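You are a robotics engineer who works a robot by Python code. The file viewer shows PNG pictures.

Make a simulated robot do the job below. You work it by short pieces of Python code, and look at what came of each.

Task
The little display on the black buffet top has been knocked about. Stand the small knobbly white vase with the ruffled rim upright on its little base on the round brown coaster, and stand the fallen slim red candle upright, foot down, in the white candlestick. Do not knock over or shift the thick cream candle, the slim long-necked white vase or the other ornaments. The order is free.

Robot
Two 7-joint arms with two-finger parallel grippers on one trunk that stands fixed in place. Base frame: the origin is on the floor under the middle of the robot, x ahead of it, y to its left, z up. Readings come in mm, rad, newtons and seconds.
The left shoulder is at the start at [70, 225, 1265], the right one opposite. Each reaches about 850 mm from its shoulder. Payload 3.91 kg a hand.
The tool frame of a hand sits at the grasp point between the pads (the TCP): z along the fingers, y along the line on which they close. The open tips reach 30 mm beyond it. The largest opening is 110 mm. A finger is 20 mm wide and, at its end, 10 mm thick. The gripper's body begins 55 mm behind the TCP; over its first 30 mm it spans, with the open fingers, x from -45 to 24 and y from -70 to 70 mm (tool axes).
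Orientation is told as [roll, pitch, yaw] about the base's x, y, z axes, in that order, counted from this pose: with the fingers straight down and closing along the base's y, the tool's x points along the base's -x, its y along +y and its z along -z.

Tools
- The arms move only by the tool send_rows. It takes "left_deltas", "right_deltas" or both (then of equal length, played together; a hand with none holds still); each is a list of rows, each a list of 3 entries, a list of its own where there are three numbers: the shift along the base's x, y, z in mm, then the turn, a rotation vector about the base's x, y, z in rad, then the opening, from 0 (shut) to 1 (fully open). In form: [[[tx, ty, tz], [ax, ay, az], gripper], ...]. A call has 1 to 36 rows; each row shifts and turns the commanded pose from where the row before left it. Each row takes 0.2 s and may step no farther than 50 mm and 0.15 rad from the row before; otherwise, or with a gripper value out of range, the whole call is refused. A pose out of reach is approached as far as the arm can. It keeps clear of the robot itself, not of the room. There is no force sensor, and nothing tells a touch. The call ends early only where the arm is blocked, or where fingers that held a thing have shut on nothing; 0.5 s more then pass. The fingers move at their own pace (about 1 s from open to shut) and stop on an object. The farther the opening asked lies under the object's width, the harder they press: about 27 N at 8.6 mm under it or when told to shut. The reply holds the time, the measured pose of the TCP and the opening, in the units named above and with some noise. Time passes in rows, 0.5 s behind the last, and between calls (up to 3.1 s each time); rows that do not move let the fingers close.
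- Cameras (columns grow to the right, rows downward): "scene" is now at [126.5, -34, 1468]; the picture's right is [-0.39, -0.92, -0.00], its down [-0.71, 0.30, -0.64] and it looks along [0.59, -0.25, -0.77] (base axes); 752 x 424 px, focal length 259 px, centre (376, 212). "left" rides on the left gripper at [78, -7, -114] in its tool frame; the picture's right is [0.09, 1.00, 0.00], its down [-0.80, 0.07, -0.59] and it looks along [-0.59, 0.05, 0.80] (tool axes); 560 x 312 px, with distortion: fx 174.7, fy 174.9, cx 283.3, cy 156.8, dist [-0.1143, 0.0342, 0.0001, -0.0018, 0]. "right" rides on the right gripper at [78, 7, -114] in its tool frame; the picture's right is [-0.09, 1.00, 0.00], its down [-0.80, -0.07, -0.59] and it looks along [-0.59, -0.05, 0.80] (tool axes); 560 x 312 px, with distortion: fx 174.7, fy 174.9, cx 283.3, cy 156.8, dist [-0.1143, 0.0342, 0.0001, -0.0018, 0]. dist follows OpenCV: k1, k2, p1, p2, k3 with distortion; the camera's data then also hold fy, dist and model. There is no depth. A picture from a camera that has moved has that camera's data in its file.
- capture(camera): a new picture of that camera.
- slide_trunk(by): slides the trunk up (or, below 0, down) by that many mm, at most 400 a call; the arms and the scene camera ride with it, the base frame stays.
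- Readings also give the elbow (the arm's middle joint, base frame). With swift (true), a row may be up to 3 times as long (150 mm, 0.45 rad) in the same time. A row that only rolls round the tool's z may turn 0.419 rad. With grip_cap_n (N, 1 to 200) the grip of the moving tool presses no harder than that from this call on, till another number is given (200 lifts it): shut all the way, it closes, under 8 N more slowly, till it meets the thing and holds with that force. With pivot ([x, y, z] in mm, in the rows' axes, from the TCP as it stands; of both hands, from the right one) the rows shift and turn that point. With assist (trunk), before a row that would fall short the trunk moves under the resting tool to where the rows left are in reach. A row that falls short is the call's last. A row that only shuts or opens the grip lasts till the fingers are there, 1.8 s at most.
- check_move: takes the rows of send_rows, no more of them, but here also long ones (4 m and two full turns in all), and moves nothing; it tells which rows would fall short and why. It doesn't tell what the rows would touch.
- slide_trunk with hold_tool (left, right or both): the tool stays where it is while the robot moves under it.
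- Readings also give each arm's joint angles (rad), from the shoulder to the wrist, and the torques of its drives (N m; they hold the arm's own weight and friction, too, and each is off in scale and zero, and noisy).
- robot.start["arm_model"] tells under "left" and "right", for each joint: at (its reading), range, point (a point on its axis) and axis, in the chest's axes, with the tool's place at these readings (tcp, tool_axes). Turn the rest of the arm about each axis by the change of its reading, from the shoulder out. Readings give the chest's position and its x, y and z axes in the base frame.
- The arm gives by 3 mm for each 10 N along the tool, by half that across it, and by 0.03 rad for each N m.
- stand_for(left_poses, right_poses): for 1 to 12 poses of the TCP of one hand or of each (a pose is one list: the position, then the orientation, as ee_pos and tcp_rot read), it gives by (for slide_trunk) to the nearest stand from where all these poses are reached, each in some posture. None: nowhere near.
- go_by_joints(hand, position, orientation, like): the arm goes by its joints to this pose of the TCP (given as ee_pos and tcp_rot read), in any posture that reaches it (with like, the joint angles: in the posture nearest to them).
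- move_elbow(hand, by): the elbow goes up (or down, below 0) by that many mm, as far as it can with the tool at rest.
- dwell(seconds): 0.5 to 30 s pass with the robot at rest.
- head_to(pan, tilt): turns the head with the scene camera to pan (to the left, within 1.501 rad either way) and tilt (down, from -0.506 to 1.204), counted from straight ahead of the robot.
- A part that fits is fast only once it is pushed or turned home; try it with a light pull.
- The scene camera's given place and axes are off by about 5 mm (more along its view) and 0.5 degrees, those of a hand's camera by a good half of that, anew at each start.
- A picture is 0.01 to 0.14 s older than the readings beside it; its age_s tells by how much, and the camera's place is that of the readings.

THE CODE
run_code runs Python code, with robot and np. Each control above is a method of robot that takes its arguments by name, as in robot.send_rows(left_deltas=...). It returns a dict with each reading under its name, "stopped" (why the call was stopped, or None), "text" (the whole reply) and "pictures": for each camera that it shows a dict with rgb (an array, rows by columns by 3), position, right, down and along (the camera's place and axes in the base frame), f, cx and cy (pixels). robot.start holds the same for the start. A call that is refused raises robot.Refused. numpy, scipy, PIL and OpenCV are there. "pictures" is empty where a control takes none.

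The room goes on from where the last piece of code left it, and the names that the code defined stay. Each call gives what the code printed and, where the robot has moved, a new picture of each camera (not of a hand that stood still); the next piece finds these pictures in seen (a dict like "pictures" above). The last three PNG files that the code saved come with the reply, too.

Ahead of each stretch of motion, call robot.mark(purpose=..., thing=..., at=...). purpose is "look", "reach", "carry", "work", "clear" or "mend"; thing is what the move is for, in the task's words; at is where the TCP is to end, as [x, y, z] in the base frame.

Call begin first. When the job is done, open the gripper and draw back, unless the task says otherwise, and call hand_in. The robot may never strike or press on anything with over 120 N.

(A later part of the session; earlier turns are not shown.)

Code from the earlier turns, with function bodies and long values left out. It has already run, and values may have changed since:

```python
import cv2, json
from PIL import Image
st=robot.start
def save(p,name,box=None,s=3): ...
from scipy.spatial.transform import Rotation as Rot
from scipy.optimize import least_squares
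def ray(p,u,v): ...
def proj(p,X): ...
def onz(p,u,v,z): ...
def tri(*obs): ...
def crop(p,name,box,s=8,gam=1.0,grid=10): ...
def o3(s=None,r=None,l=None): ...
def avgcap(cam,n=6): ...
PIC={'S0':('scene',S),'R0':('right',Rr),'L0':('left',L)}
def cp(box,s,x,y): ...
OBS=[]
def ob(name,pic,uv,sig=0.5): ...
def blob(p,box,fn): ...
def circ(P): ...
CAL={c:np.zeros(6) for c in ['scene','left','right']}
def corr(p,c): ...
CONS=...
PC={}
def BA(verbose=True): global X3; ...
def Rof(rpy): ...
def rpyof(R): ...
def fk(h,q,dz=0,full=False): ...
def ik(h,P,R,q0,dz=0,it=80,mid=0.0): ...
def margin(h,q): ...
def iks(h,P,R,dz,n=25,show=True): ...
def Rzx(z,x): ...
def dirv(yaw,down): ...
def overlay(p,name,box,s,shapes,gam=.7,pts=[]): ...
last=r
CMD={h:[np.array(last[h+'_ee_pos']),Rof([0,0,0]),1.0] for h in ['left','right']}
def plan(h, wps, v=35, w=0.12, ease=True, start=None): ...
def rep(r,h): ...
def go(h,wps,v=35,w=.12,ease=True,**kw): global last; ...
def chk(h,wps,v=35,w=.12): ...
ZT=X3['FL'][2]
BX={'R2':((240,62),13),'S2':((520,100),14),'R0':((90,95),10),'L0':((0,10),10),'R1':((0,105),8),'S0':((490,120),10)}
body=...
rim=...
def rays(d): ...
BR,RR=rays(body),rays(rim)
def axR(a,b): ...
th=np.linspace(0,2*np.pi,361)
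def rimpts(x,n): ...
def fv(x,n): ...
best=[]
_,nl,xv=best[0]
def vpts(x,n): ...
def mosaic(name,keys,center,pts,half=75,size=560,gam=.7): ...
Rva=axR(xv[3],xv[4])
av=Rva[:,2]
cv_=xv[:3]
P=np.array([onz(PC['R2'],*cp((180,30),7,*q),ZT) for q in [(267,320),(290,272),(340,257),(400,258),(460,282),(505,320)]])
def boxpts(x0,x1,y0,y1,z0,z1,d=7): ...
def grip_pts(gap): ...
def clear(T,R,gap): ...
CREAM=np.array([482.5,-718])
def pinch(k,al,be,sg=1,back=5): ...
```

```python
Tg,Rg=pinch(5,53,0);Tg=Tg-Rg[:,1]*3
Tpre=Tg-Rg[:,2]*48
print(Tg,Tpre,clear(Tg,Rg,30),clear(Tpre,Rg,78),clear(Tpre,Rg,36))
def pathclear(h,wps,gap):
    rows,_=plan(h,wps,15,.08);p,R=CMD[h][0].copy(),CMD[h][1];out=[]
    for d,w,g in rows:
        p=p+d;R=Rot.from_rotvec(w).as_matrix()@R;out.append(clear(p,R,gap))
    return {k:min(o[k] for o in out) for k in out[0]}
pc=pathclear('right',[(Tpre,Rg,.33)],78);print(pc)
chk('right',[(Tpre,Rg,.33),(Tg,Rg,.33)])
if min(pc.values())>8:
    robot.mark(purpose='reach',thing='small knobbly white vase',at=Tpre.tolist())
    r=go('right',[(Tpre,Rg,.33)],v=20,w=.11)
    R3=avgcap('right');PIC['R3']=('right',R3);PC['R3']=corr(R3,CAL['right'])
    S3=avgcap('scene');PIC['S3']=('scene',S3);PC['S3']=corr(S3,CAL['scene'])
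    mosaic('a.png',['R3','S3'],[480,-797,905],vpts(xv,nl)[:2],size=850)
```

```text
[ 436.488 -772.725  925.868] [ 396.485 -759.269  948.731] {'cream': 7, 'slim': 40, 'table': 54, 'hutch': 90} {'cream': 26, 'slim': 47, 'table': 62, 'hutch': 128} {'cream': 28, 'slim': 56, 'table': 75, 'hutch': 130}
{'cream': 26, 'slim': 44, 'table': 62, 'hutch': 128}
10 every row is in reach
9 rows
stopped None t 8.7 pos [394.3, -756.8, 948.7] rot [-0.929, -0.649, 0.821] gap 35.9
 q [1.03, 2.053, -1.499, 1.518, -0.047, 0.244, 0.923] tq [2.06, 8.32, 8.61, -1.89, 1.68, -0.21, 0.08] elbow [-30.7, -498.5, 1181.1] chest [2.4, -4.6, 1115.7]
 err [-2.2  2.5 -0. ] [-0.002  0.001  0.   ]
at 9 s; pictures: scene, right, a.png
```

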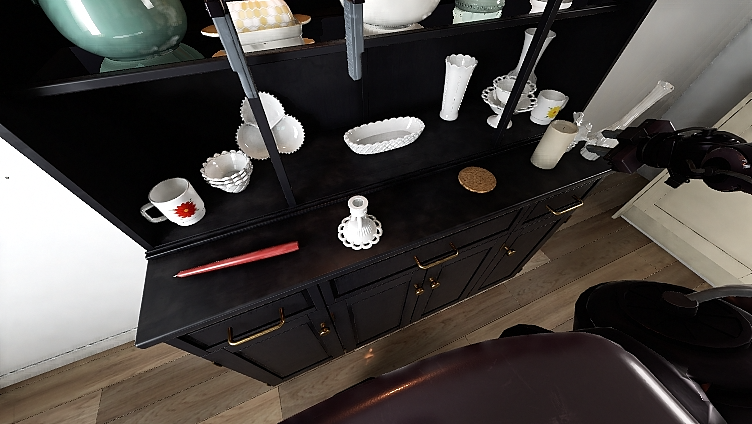

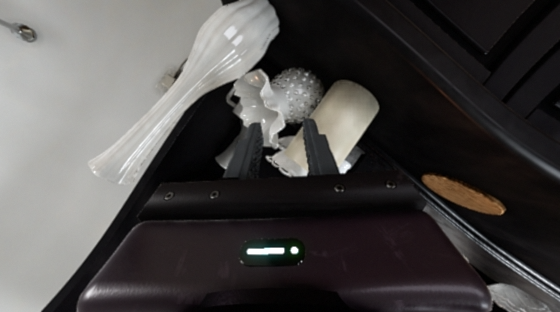

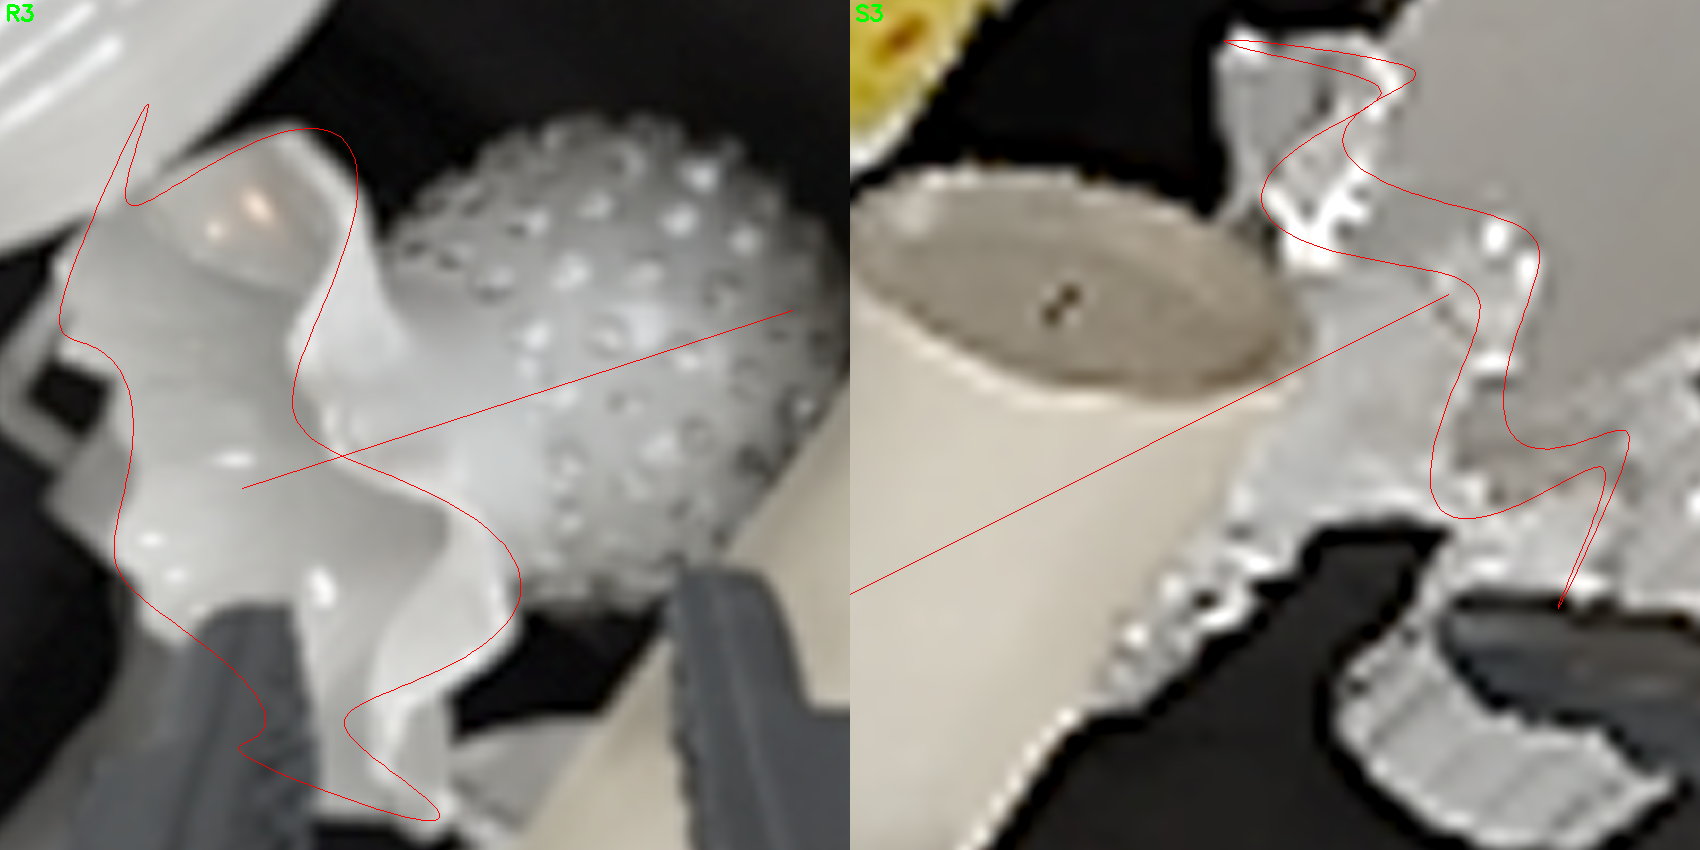

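```python
def fing(T,R,gap):
    out=[]
    for s in [1,-1]:
        g=s*gap/2;o=g+s*10
        out.append(np.array([[10,g,-30],[10,g,30],[-10,g,30],[-10,g,-30]])@R.T+T)
        out.append(np.array([[10,g,30],[10,o,30],[-10,o,30],[-10,g,30]])@R.T+T)
    return out
def pose(h,r=None):
    r=r or last;return np.array(r[h+'_ee_pos']),Rof(r[h+'_tcp_rot'])
T3,Rr3=pose('right')
crop(R3,'a.png',(215,55,345,165),11,.9)
overlay(PC['R3'],'b.png',(215,55,345,185),9,[],.6,pts=fing(T3,Rr3,35.9))
mosaic('c.png',['R3','R2','R1','R0','L0','S2'],[470,-790,915],fing(Tg,Rg,30),half=60)
```

```text
at 9 s; pictures: a.png, b.png, c.png
```

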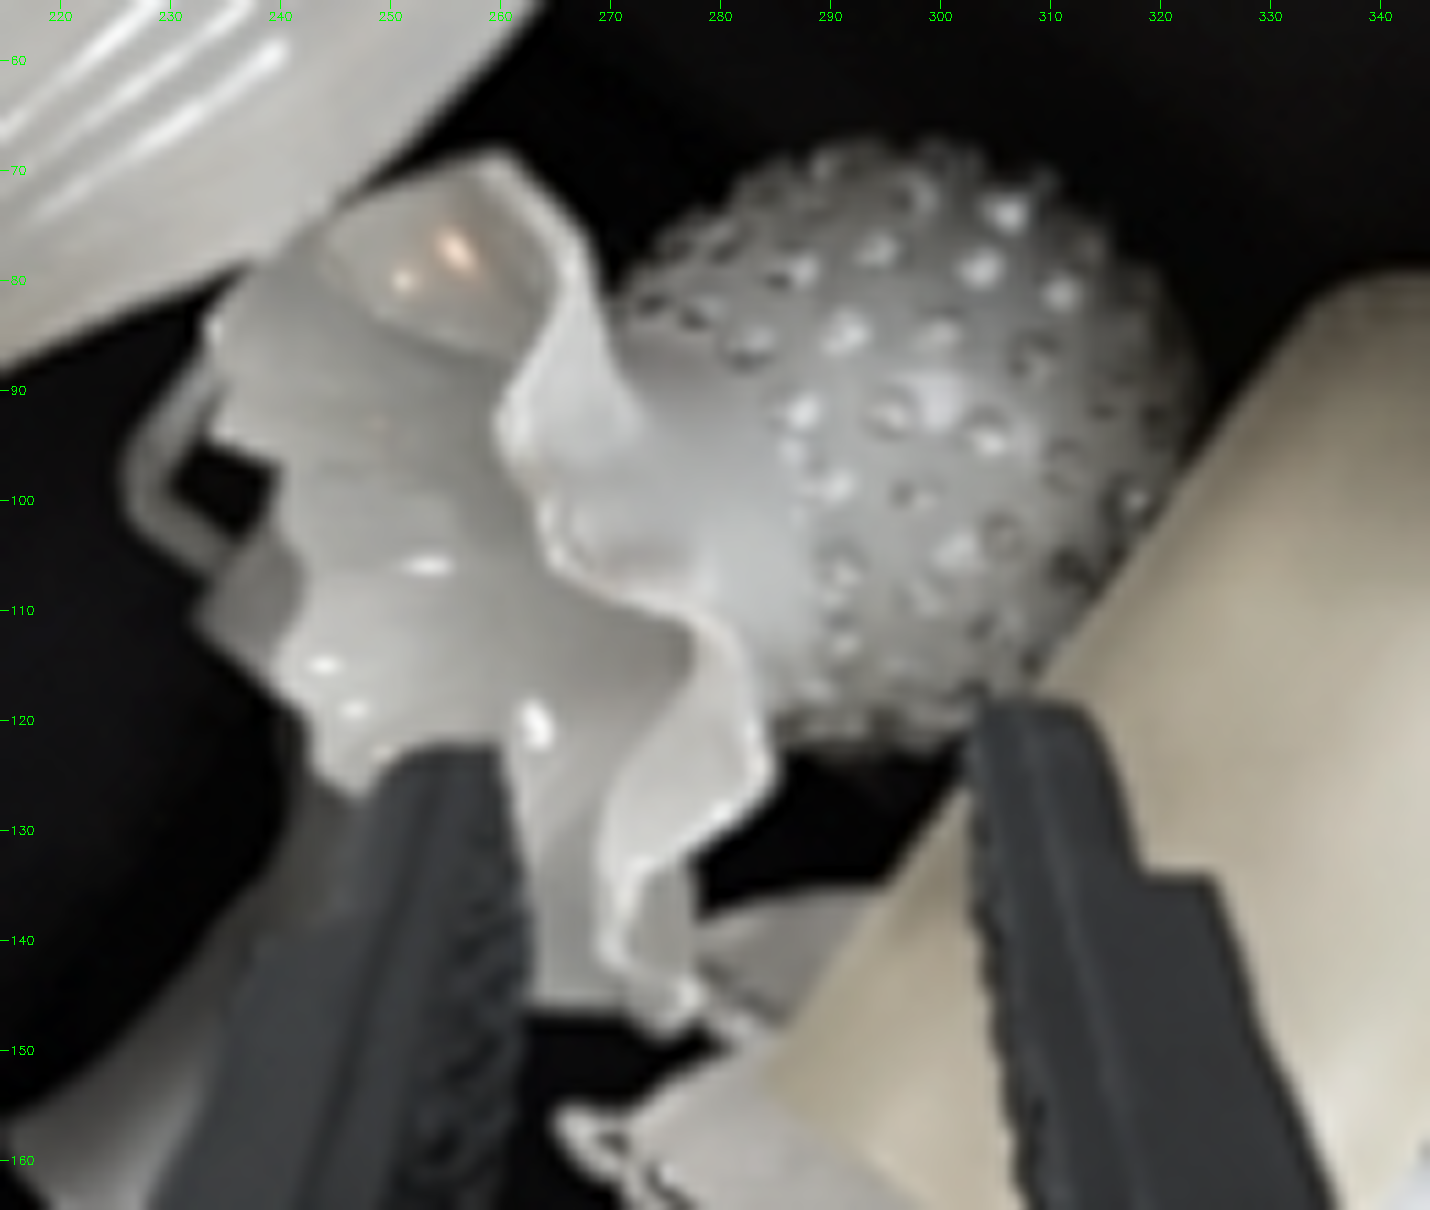

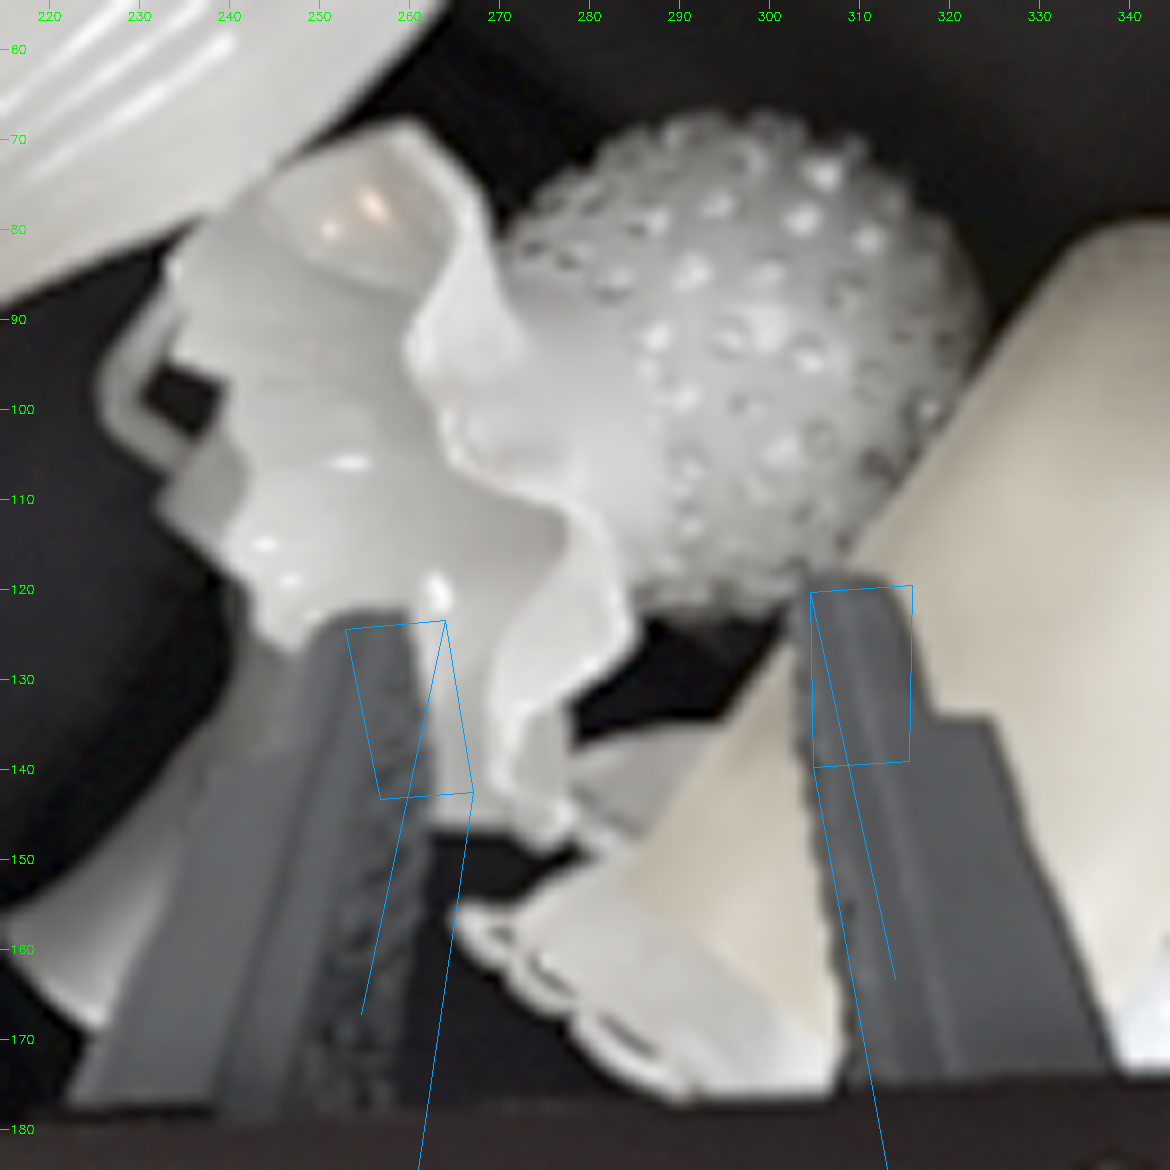

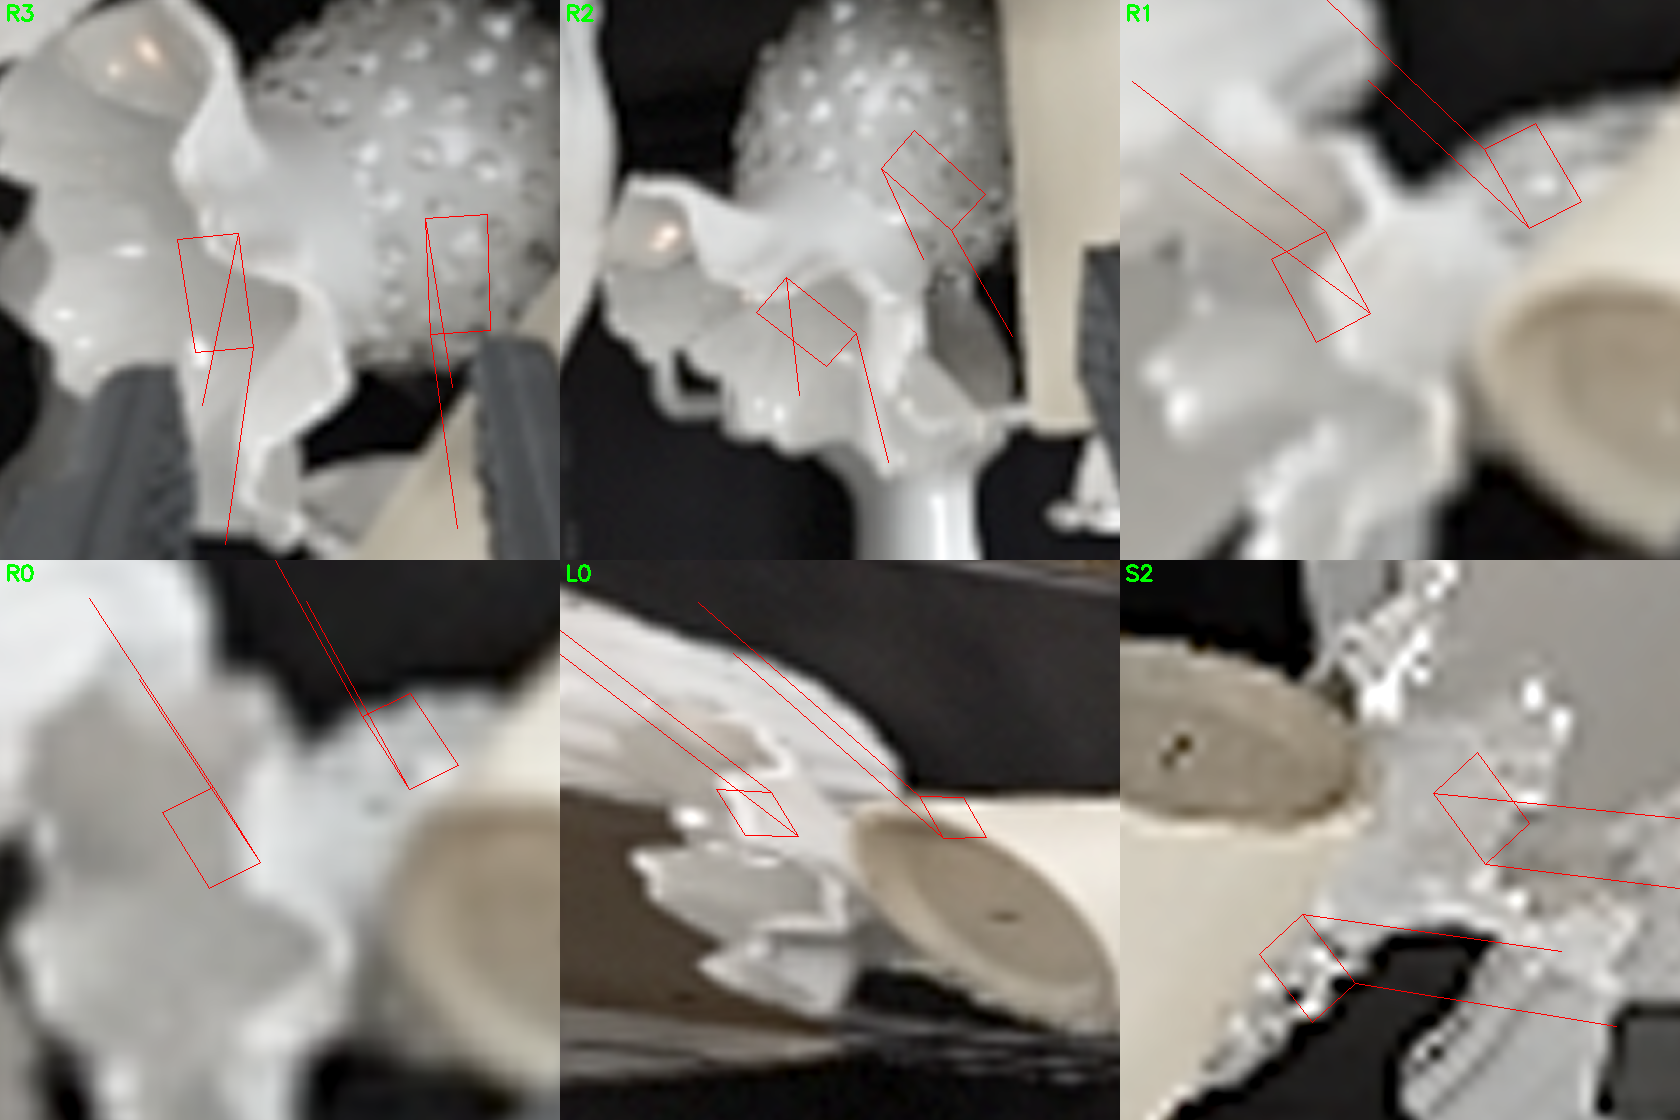

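```python
KNOWN=[]
def kn(pic,T,R,loc,uv,sig=.7): KNOWN.append((pic,R@np.array(loc,float)+T,np.array(uv),sig))
g=35.9/2;kn('R3',T3,Rr3,[10,-g,30],cp((215,55),11,498,745));kn('R3',T3,Rr3,[10,g,30],cp((215,55),11,968,705))
T_,R_=np.array([357.5,-764.7,954.8]),Rof([0.003,-0.961,-0.261]);g=77.9/2
for loc,q in [([10,-g,30],(400,661)),([10,g,30],(1033,611)),([-10,-g,30],(430,783)),([-10,g,30],(1025,755))]: kn('R2',T_,R_,loc,cp((180,30),7,*q))
T_,R_=pose('right',st);g=55
kn('R0',T_,R_,[10,-g,30],cp((90,95),10,1308,308));kn('R0',T_,R_,[-10,-g,30],cp((90,95),10,1365,485))
kn('R0',T_,R_,[10,g,30],cp((0,0),3,1035,348));kn('R0',T_,R_,[-10,g,30],cp((0,0),3,1029,408))
T_,R_=pose('left',st)
kn('L0',T_,R_,[10,-g,30],cp((0,0),3,670,364));kn('L0',T_,R_,[-10,-g,30],cp((0,0),3,677,420));kn('L0',T_,R_,[10,g,30],cp((0,0),3,1030,393))
import inspect
def BA(verbose=True):
    global X3
    names=sorted({o[0] for o in OBS});cams=list(CAL);pics=list(PIC)
    X0=[tri(*[(PIC[o[1]][1],*o[2]) for o in OBS if o[0]==n])[0] for n in names]
    sc=np.array([1,1,1,1e-3,1e-3,1e-3]);n0=18+6*len(pics)
    def un(x):
        C={c:x[6*i:6*i+6]*sc for i,c in enumerate(cams)}
        D={k:x[18+6*i:24+6*i]*sc for i,k in enumerate(pics)}
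        X={n:x[n0+3*i:n0+3*i+3] for i,n in enumerate(names)}
        return C,D,X,{k:corr(PIC[k][1],C[PIC[k][0]]+D[k]) for k in pics}
    def f(x):
        C,D,X,Q=un(x);r=[]
        for n,k,uv,s in OBS: r+=list((proj(Q[k],X[n])[0]-uv)/s)
        for k,P,uv,s in KNOWN: r+=list((proj(Q[k],P)[0]-uv)/s)
        for c in cams: r+=list(C[c]/(np.array([3,3,5,.006,.006,.006])*(1 if c=='scene' else .6)))
        for k in pics: r+=list(D[k]/np.array([.5,.5,.5,.001,.001,.001]))
        r+=[g(X) for g in CONS]
        return np.array(r)
    s=least_squares(f,np.r_[np.zeros(n0),np.ravel(X0)],loss='soft_l1',f_scale=2,max_nfev=15)
    C,D,X3,Q=un(s.x);CAL.update(C);PC.update(Q)
    sd=np.sqrt(np.diag(np.linalg.inv(s.jac.T@s.jac)))
    print('cost',s.cost,len(s.fun),len(s.x))
    for c in cams: print(c,C[c][:3],C[c][3:]*1000)
    for i,n in enumerate(names): print(n,X3[n].round(1),sd[n0+3*i:n0+3*i+3].round(1),[(k,(proj(Q[k],X3[n])[0]-uv).round(1).tolist()) for m,k,uv,_ in OBS if m==n] if verbose else '')
    print([(k,(proj(Q[k],P)[0]-uv).round(1).tolist()) for k,P,uv,s in KNOWN])
BA(False);ZT=X3['FL'][2]
BX['R3']=((215,55),11)
rim['R3']=[(360,200),(490,160),(570,250),(545,350),(510,420),(540,510),(560,565),(620,595),(700,615),(745,700),(765,770),(720,810),(630,875),(610,945),(680,1010),(215,325),(215,435),(280,465),(300,590),(275,670),(320,770)]
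body['R3']=[(620,290),(680,225),(760,165),(860,140),(950,145),(1040,178),(1110,235),(1170,300),(1200,380),(1185,460),(950,745),(870,752),(800,742)]
BR,RR=rays(body),rays(rim)
WR=np.array([{'R3':1.3,'R2':1}.get(k,.6) for k in rim for q in rim[k]])
def rimpts(x,n):
    R=axR(x[3],x[4]);L_,r,A,B,ph=x[7:12];c=np.cos(n*th+ph)
    if len(x)>12: c=np.tanh(1.5*c)/np.tanh(1.5)
    off=np.r_[x[12:14],0] if len(x)>12 else 0
    return (np.c_[(r-B*c)*np.cos(th),(r-B*c)*np.sin(th),L_+A*c]+off)@R.T+x[:3]
def fv2(x):
    r=fv(x,6);r[-len(WR):]*=WR/.7;return np.r_[r,x[12:14]/2]
s=least_squares(fv2,np.r_[xv[:12],0,0],loss='soft_l1',f_scale=1.5,x_scale=[1,1,1,.02,.02,1,1,1,1,1,1,.1,1,1]);xv=s.x;print(s.cost,xv.round(2),axR(xv[3],xv[4])[:,2])
Rva=axR(xv[3],xv[4]);av=Rva[:,2];cv_=xv[:3]+Rva@np.r_[xv[12:14],0]
mosaic('a.png',['R3','R2','R1','R0','L0','S2'],[480,-795,905],vpts(xv,6),half=65)
```

```text
cost 27.534715172710484 252 117
scene [-2.479 -0.315 -4.765] [ 3.124  4.011 -4.705]
left [ 2.177  0.012 -1.87 ] [ 4.061 -4.774  1.493]
right [1.948 0.36  5.34 ] [-5.798 -1.527 -4.018]
BL [559.  299.4 845.5] [2.5 3.1 3. ] 
FL [383.6 303.7 834.6] [1.9 2.5 1.8] 
FR [ 381.9 -931.4  834.7] [2.  3.2 1.8] 
coaster [ 494.2 -488.9  838.3] [1.6 1.3 2. ] 
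flower [603.  196.8 904.7] [3.  2.5 3.2] 
foot [467.8   2.5 846.9] [1.5 1.4 1.9] 
knobL [373.   17.4 543.6] [2.3 2.2 5.2] 
knobR [ 373.  -647.3  543.6] [2.7 3.6 5.3] 
sbase [ 457.3 -134.9  837.7] [1.4 1.2 2.5] 
slimtop [ 416.1 -874.1 1055.4] [2.7 6.4 3.2] 
socket [ 457.7 -135.   933.5] [1.2 1.  1.6] 
tip [494.  243.1 842.3] [2.  2.5 2.2] 
wick [ 484.8 -718.   943.3] [2.  2.8 2.5] 
[('R3', [1.1, -0.2]), ('R3', [-0.4, 0.2]), ('R2', [0.6, -0.4]), ('R2', [-0.5, -0.2]), ('R2', [1.3, 1.4]), ('R2', [-0.6, -0.6]), ('R0', [-0.6, -0.4]), ('R0', [-0.3, 0.8]), ('R0', [0.3, -0.1]), ('R0', [-0.2, 0.1]), ('L0', [0.3, 0.0]), ('L0', [0.2, 0.4]), ('L0', [-0.1, -0.2])]
112.96711156175027 [ 505.59 -781.05  876.86    0.47   -0.45   37.96   42.9    64.09   47.71    6.32    4.76    1.22    1.15    0.39] [-0.417 -0.439  0.796]
at 9 s; pictures: a.png
```

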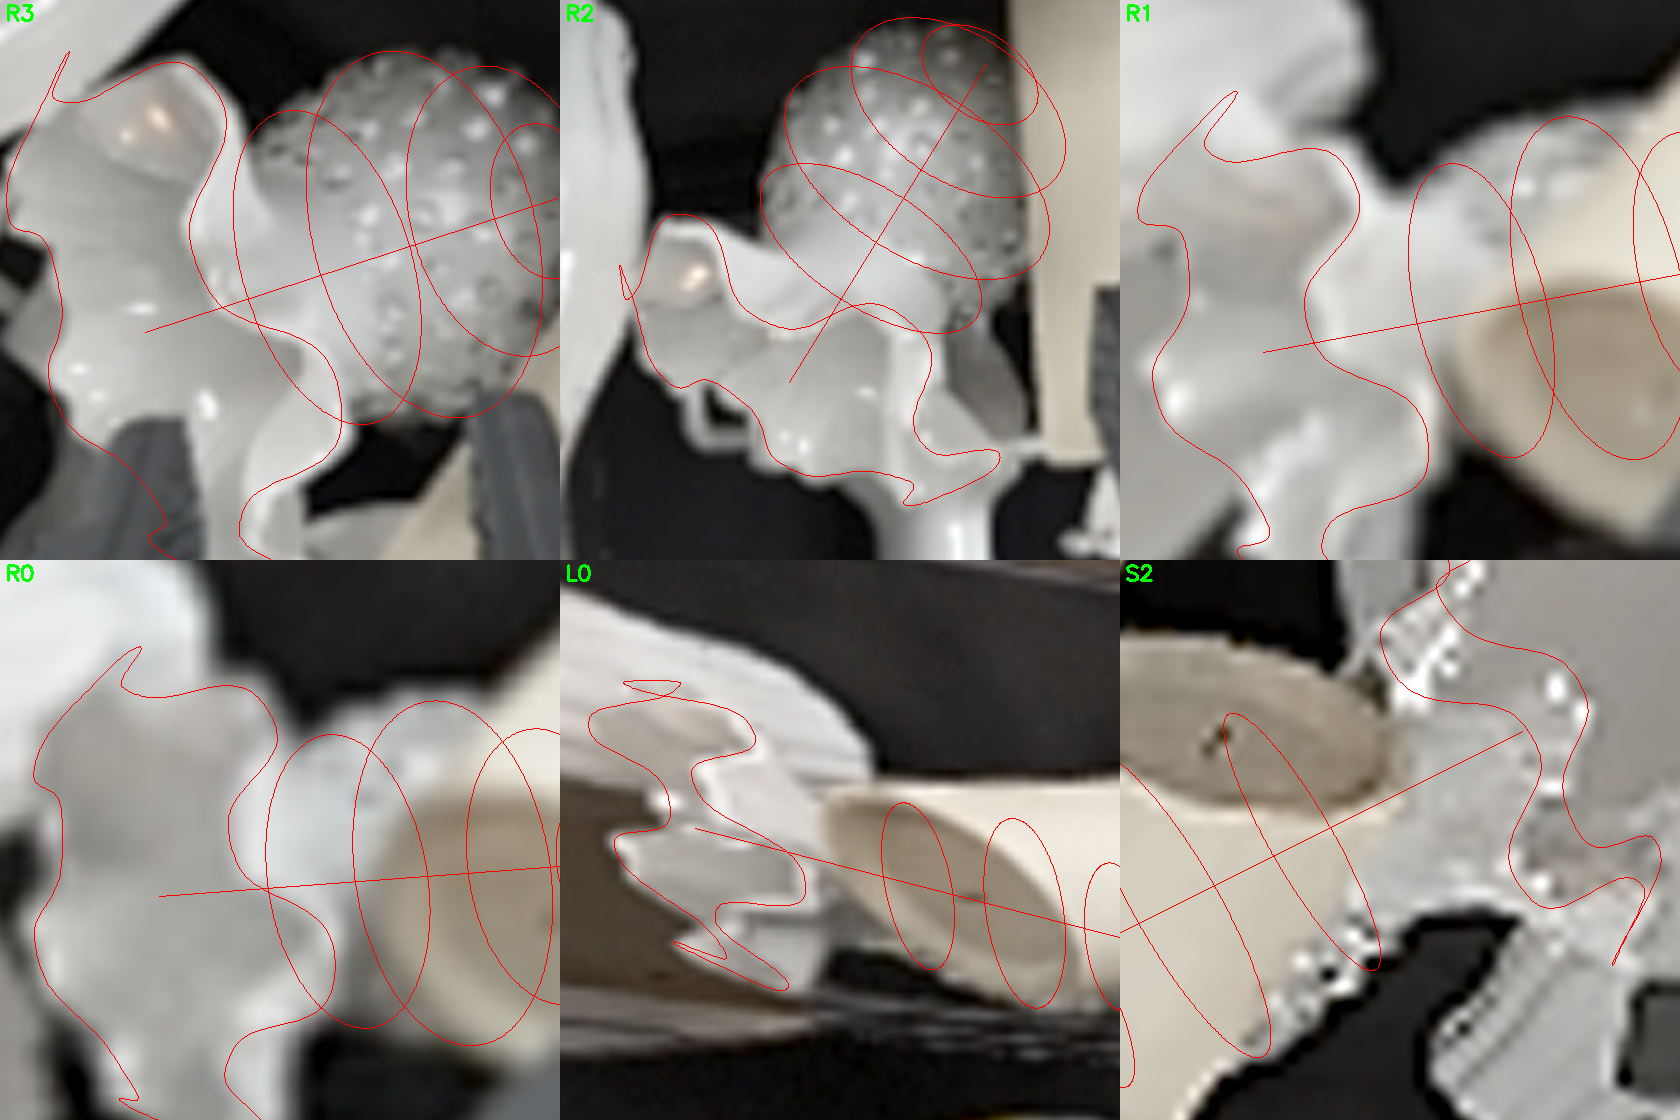

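```python
CREAM=np.array([485,-717.])
Tg,Rg=pinch(5,56,0,back=7);Tg=Tg-Rg[:,1]*3.5
print(Tg,rpyof(Rg),clear(Tg,Rg,30))
loc=(rimpts(xv,6)-Tg)@Rg;m=(abs(loc[:,0])<16)&(loc[:,2]<30);print(loc[m][::3].round(1))
print('from now, tool axes',(Tg-T3)@Rg)
robot.mark(purpose='reach',thing='small knobbly white vase',at=Tg.tolist())
comp=np.array([1.5,-1.2,0])
r=go('right',[(Tg+comp-Rg[:,2]*28,Rg,.28),(Tg+comp,Rg,.28)],v=9,w=.05)
R4=avgcap('right');PC['R4']=corr(R4,CAL['right']);S4=avgcap('scene');PC['S4']=corr(S4,CAL['scene'])
T4,Rr4=pose('right');print('off',(T4-Tg)@Rg)
overlay(PC['R4'],'a.png',(205,50,365,185),8,[],.7,pts=vpts(xv,6)[:2])
crop(S4,'b.png',(520,90,660,178),10,.7)
```

```text
[ 437.821 -771.509  927.779] [-1.002 -0.65   0.853] {'cream': 8, 'slim': 43, 'table': 55, 'hutch': 90}
[[-16.  -12.5  10.2]
 [-14.2  -9.8   9.5]
 [-12.6  -5.8   8.8]
 [-10.7  -1.7   8.2]
 [ -8.3   1.2   7.7]
 [ -5.8   2.6   7.3]
 [ -3.1   3.3   7.1]
 [ -0.3   3.5   7. ]
 [  2.4   3.4   7.1]
 [  5.1   2.9   7.2]
 [  7.7   1.6   7.6]
 [ 10.1  -0.8   8. ]
 [ 12.1  -4.8   8.7]
 [ 13.8  -9.    9.4]
 [ 15.5 -11.9  10.1]]
from now, tool axes [-1.311  0.143 50.462]
8 rows
stopped None t 10.6 pos [437.7, -771.3, 928.2] rot [-1.002, -0.654, 0.859] gap 29.6
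 q [1.047, 1.894, -1.543, 1.377, 0.033, 0.206, 0.913] tq [3.11, 8.53, 8.64, -1.57, 1.69, -0.31, 0.0] elbow [2.4, -515.8, 1150.5] chest [2.8, -4.7, 1115.7]
 err [-1.6  1.4  0.4] [ 0.003 -0.002  0.007]
off [-0.317 -0.12  -0.348]
at 11 s; pictures: scene, right, a.png, b.png
```

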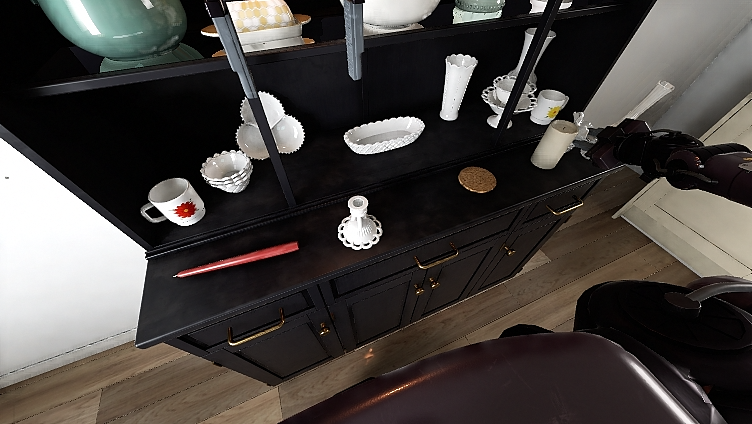

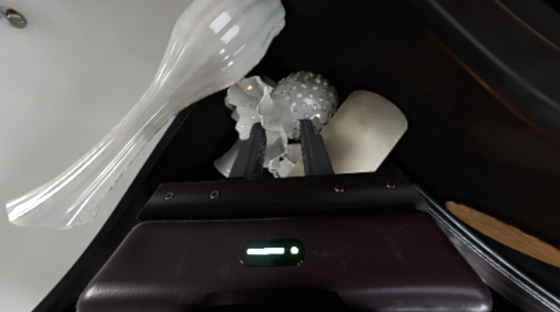

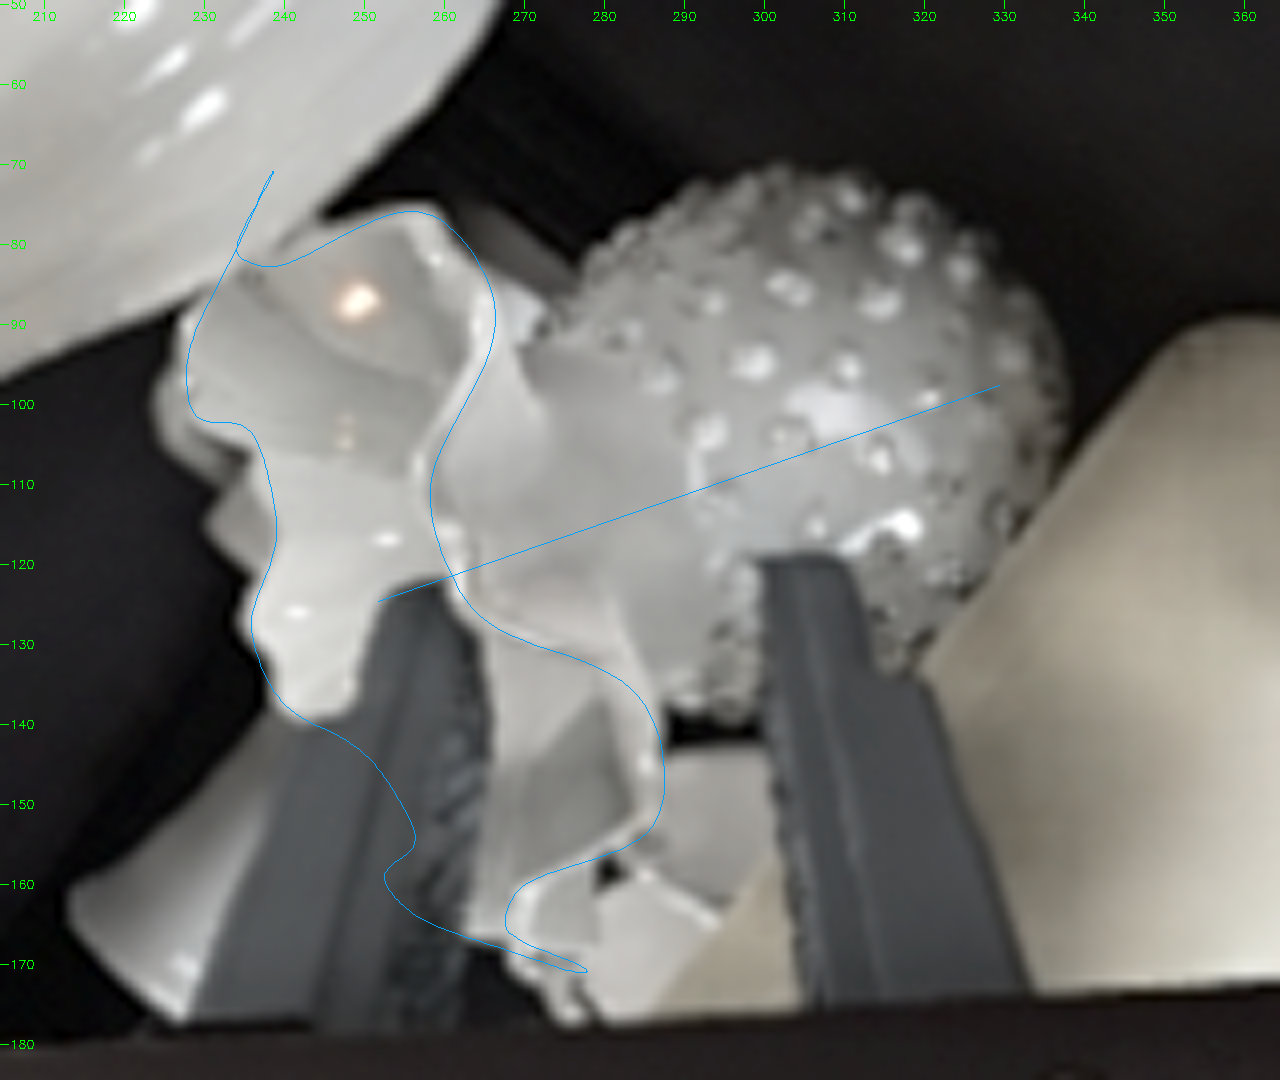

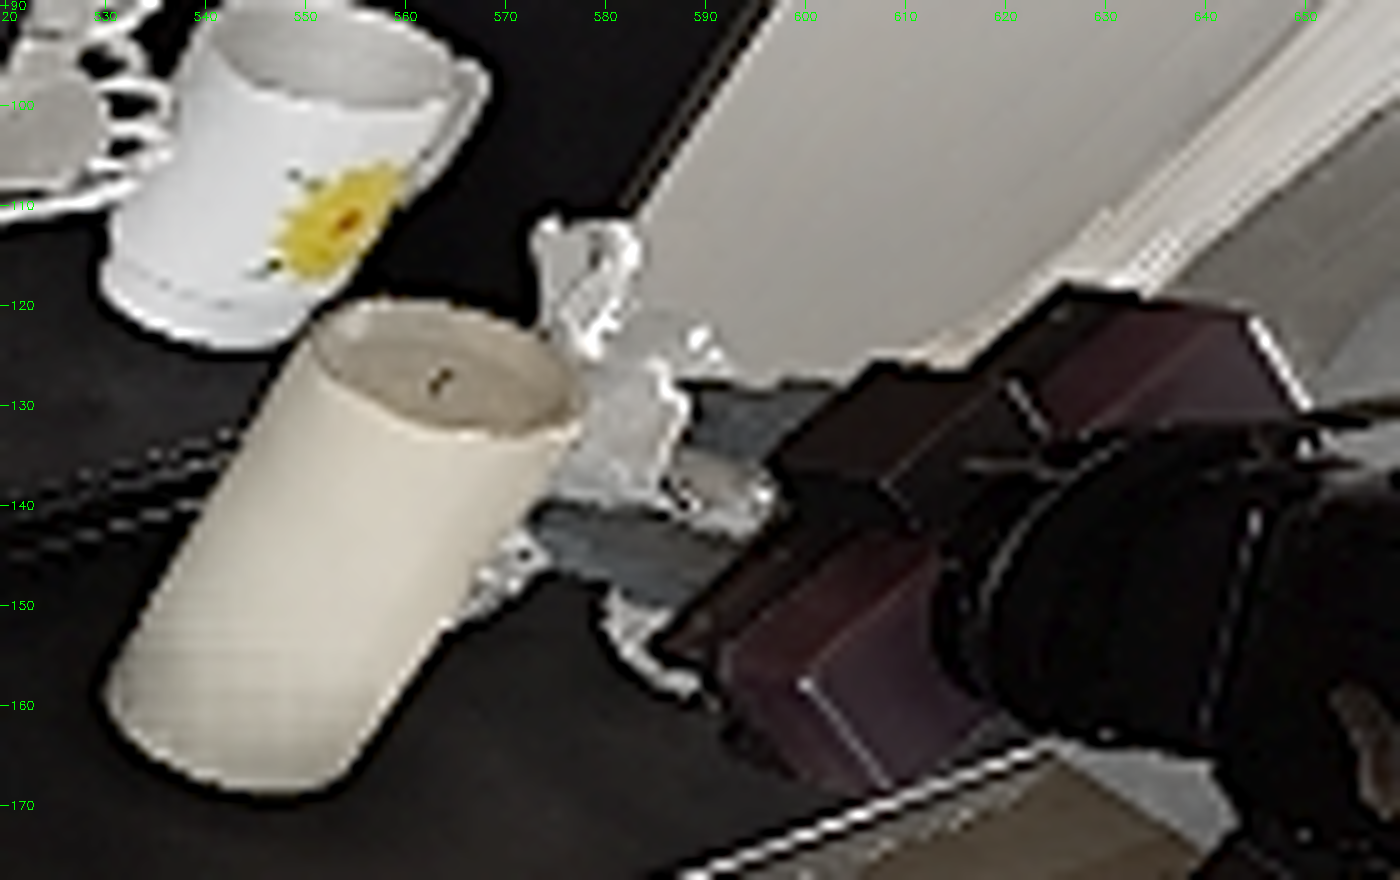

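```python
def grip(h,g,**kw):
    global last
    r=robot.send_rows(**{h+'_deltas':[[[0,0,0],[0,0,0],g]]},**kw);last=r;CMD[h][2]=g;rep(r,h);return r
def snap(tag,cams):
    for c in cams:
        k=c[0].upper()+tag;RAW[k]=avgcap(c);PC[k]=corr(RAW[k],CAL[c])
    POSE[tag]={h:pose(h) for h in ['left','right']}
RAW={'R4':R4,'S4':S4};POSE={}
r=grip('right',0.0)
snap('5',['right','scene'])
overlay(PC['R5'],'a.png',(205,50,365,185),8,[],.7,pts=vpts(xv,6)[:2])
overlay(PC['S5'],'b.png',(520,70,690,178),9,[],.7,pts=vpts(xv,6)[:2])
```

```text
stopped None t 11.3 pos [437.1, -772.9, 930.2] rot [-1.015, -0.651, 0.855] gap 10.9
 q [1.047, 1.895, -1.543, 1.382, 0.038, 0.188, 0.911] tq [2.79, 7.09, 6.99, 0.1, 0.86, 0.42, 0.09] elbow [4.7, -514.0, 1151.7] chest [2.4, -4.7, 1115.8]
 err [-2.2 -0.2  2.4] [-0.006 -0.008 -0.005]
at 11 s; pictures: scene, right, a.png, b.png
```

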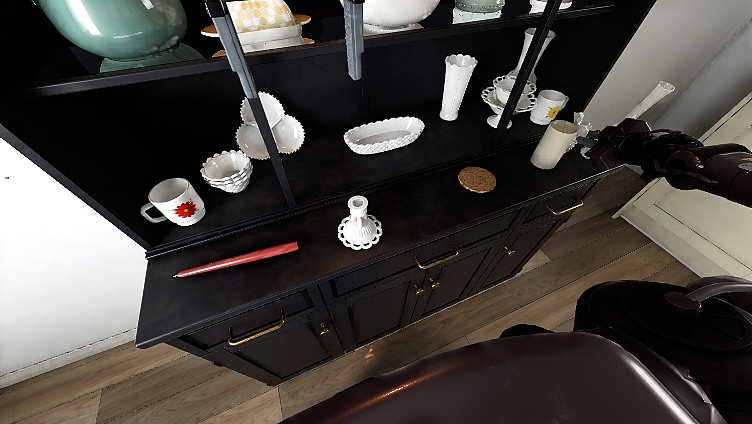

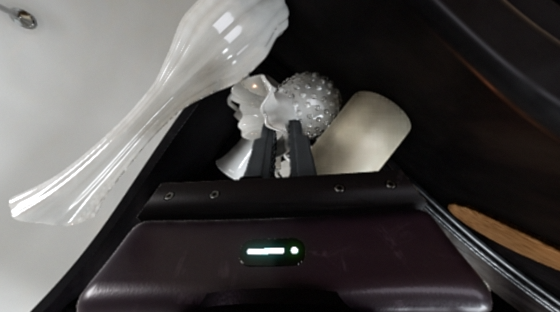

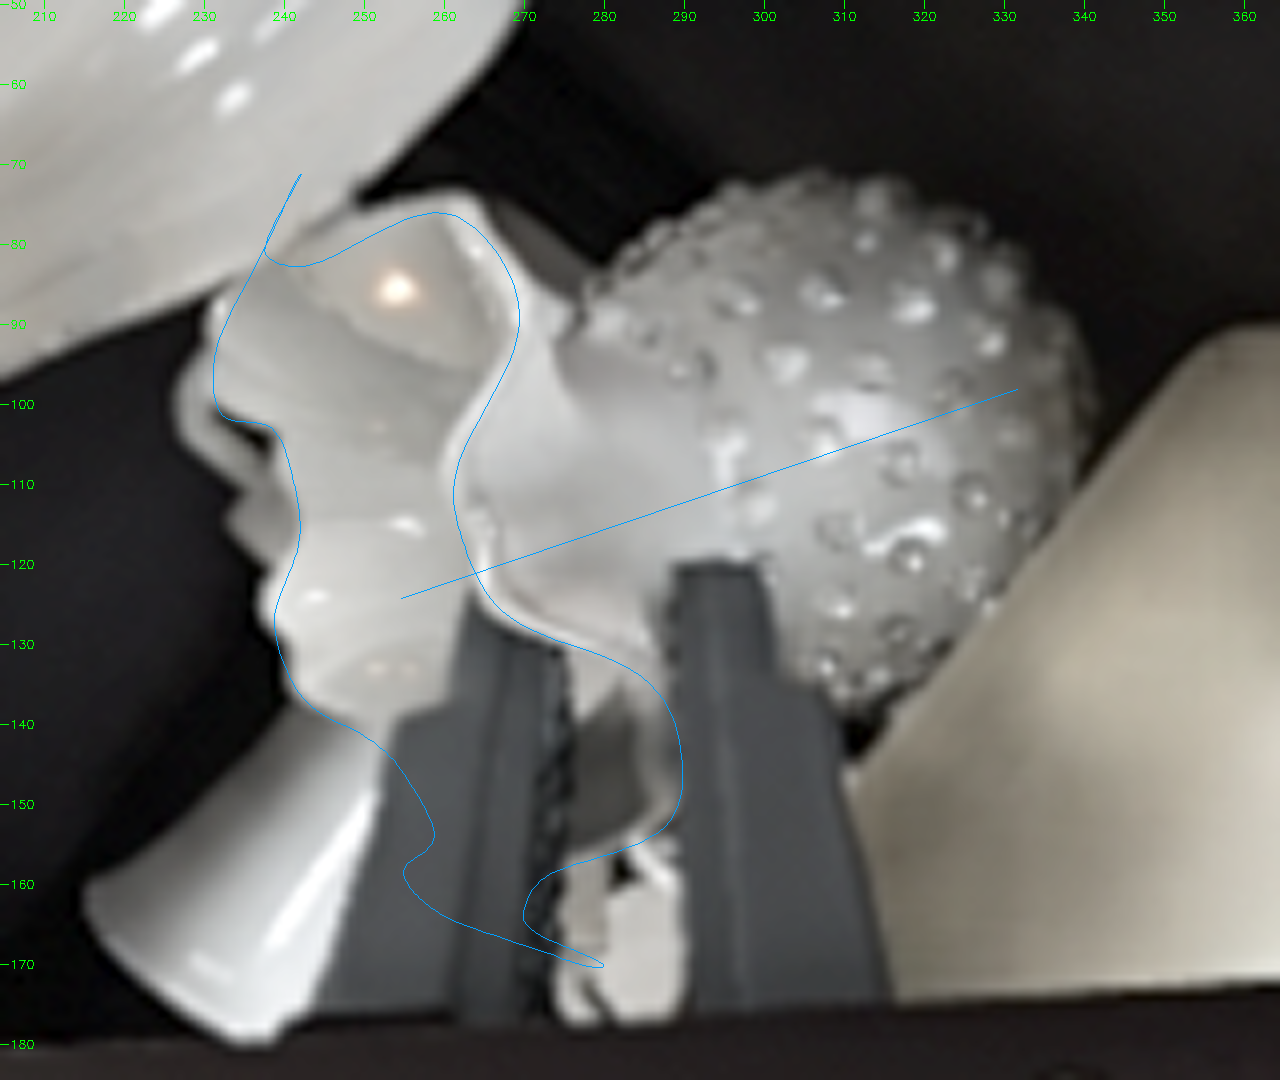

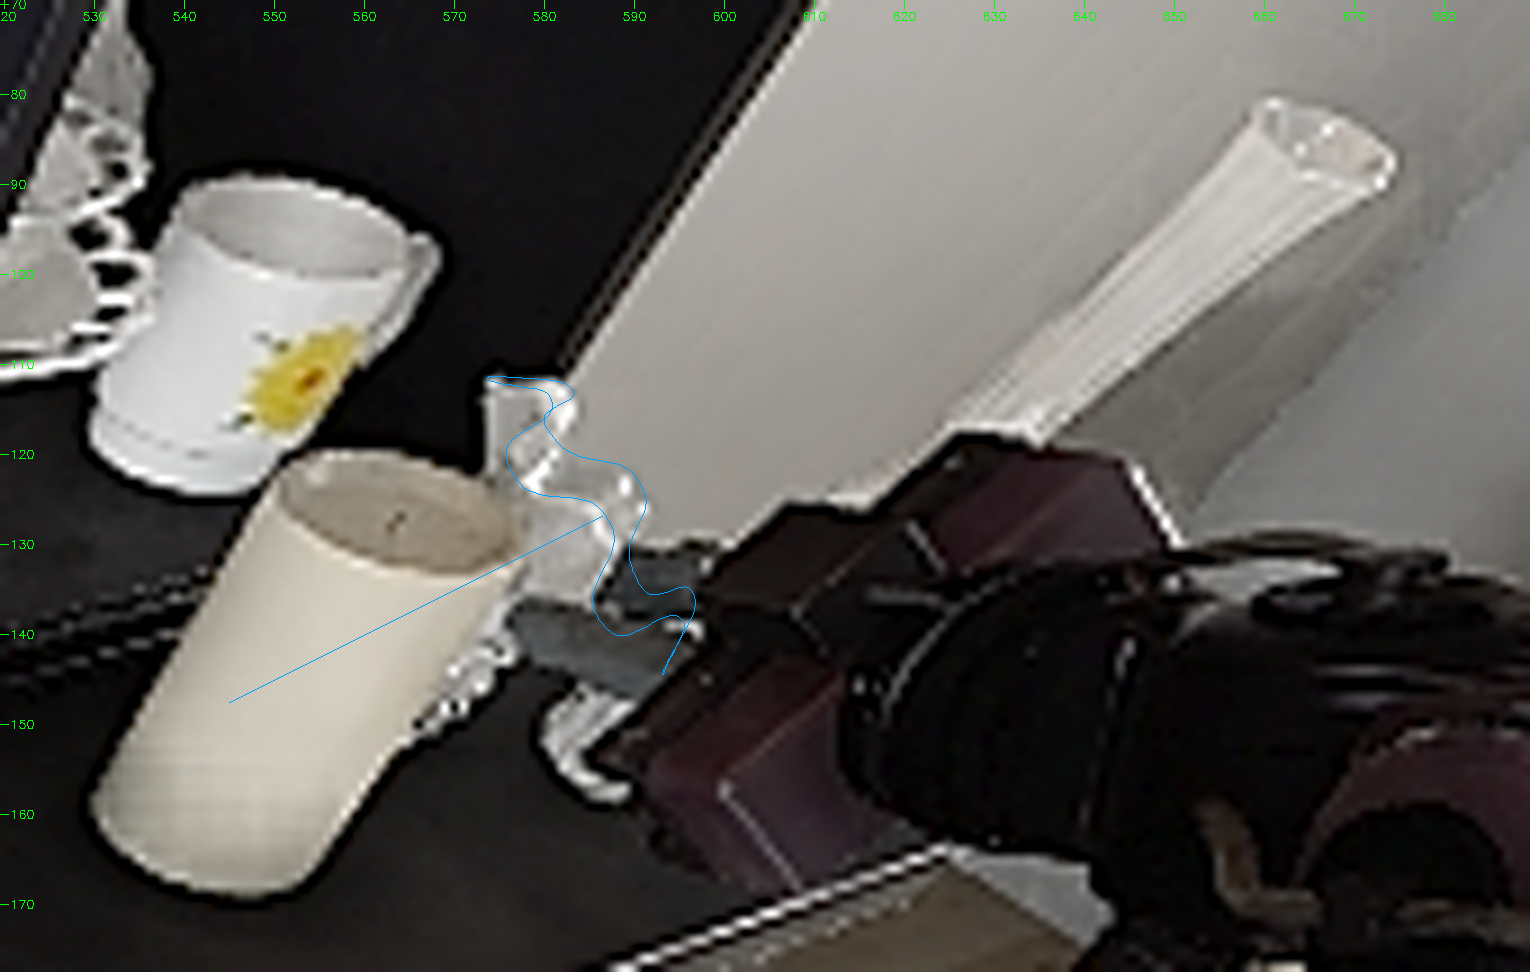

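```python
Tc=CMD['right'][0].copy()
wps=[(Tc+[3,-3,15],None,0),(Tc+[3,-5,60],None,0),(Tc+[-2,-2,145],None,0)]
print(pathclear('right',wps,11));chk('right',wps,v=15)
robot.mark(purpose='carry',thing='small knobbly white vase',at=wps[-1][0].tolist())
r=go('right',wps,v=13)
snap('6',['right','scene'])
T5,R5=POSE['5']['right']
VL=[(P-T5)@R5 for P in vpts(xv,6)]
T6,R6=pose('right');pp=[P@R6.T+T6 for P in VL]
overlay(PC['R6'],'a.png',(205,50,365,185),8,[],.7,pts=pp[:2])
c=proj(PC['S6'],pp[1].mean(0))[0].astype(int);print(c)
box=(c[0]-60,max(0,c[1]-45),c[0]+60,c[1]+45)
overlay(PC['S6'],'b.png',box,11,[],.7,pts=pp[:2])
```

```text
{'cream': 15, 'slim': 38, 'table': 61, 'hutch': 86}
12 every row is in reach
13 rows
stopped None t 14.3 pos [435.4, -772.3, 1074.4] rot [-1.0, -0.652, 0.853] gap 9.2
 q [0.993, 2.009, -1.08, 1.403, -0.396, 0.276, 0.871] tq [3.84, 9.83, 10.25, -2.36, 2.28, -0.2, 0.03] elbow [-18.6, -505.1, 1182.4] chest [2.8, -4.9, 1115.7]
 err [-1.9  2.4  1.6] [0.002 0.    0.002]
[598  87]
at 14 s; pictures: scene, right, a.png, b.png
```

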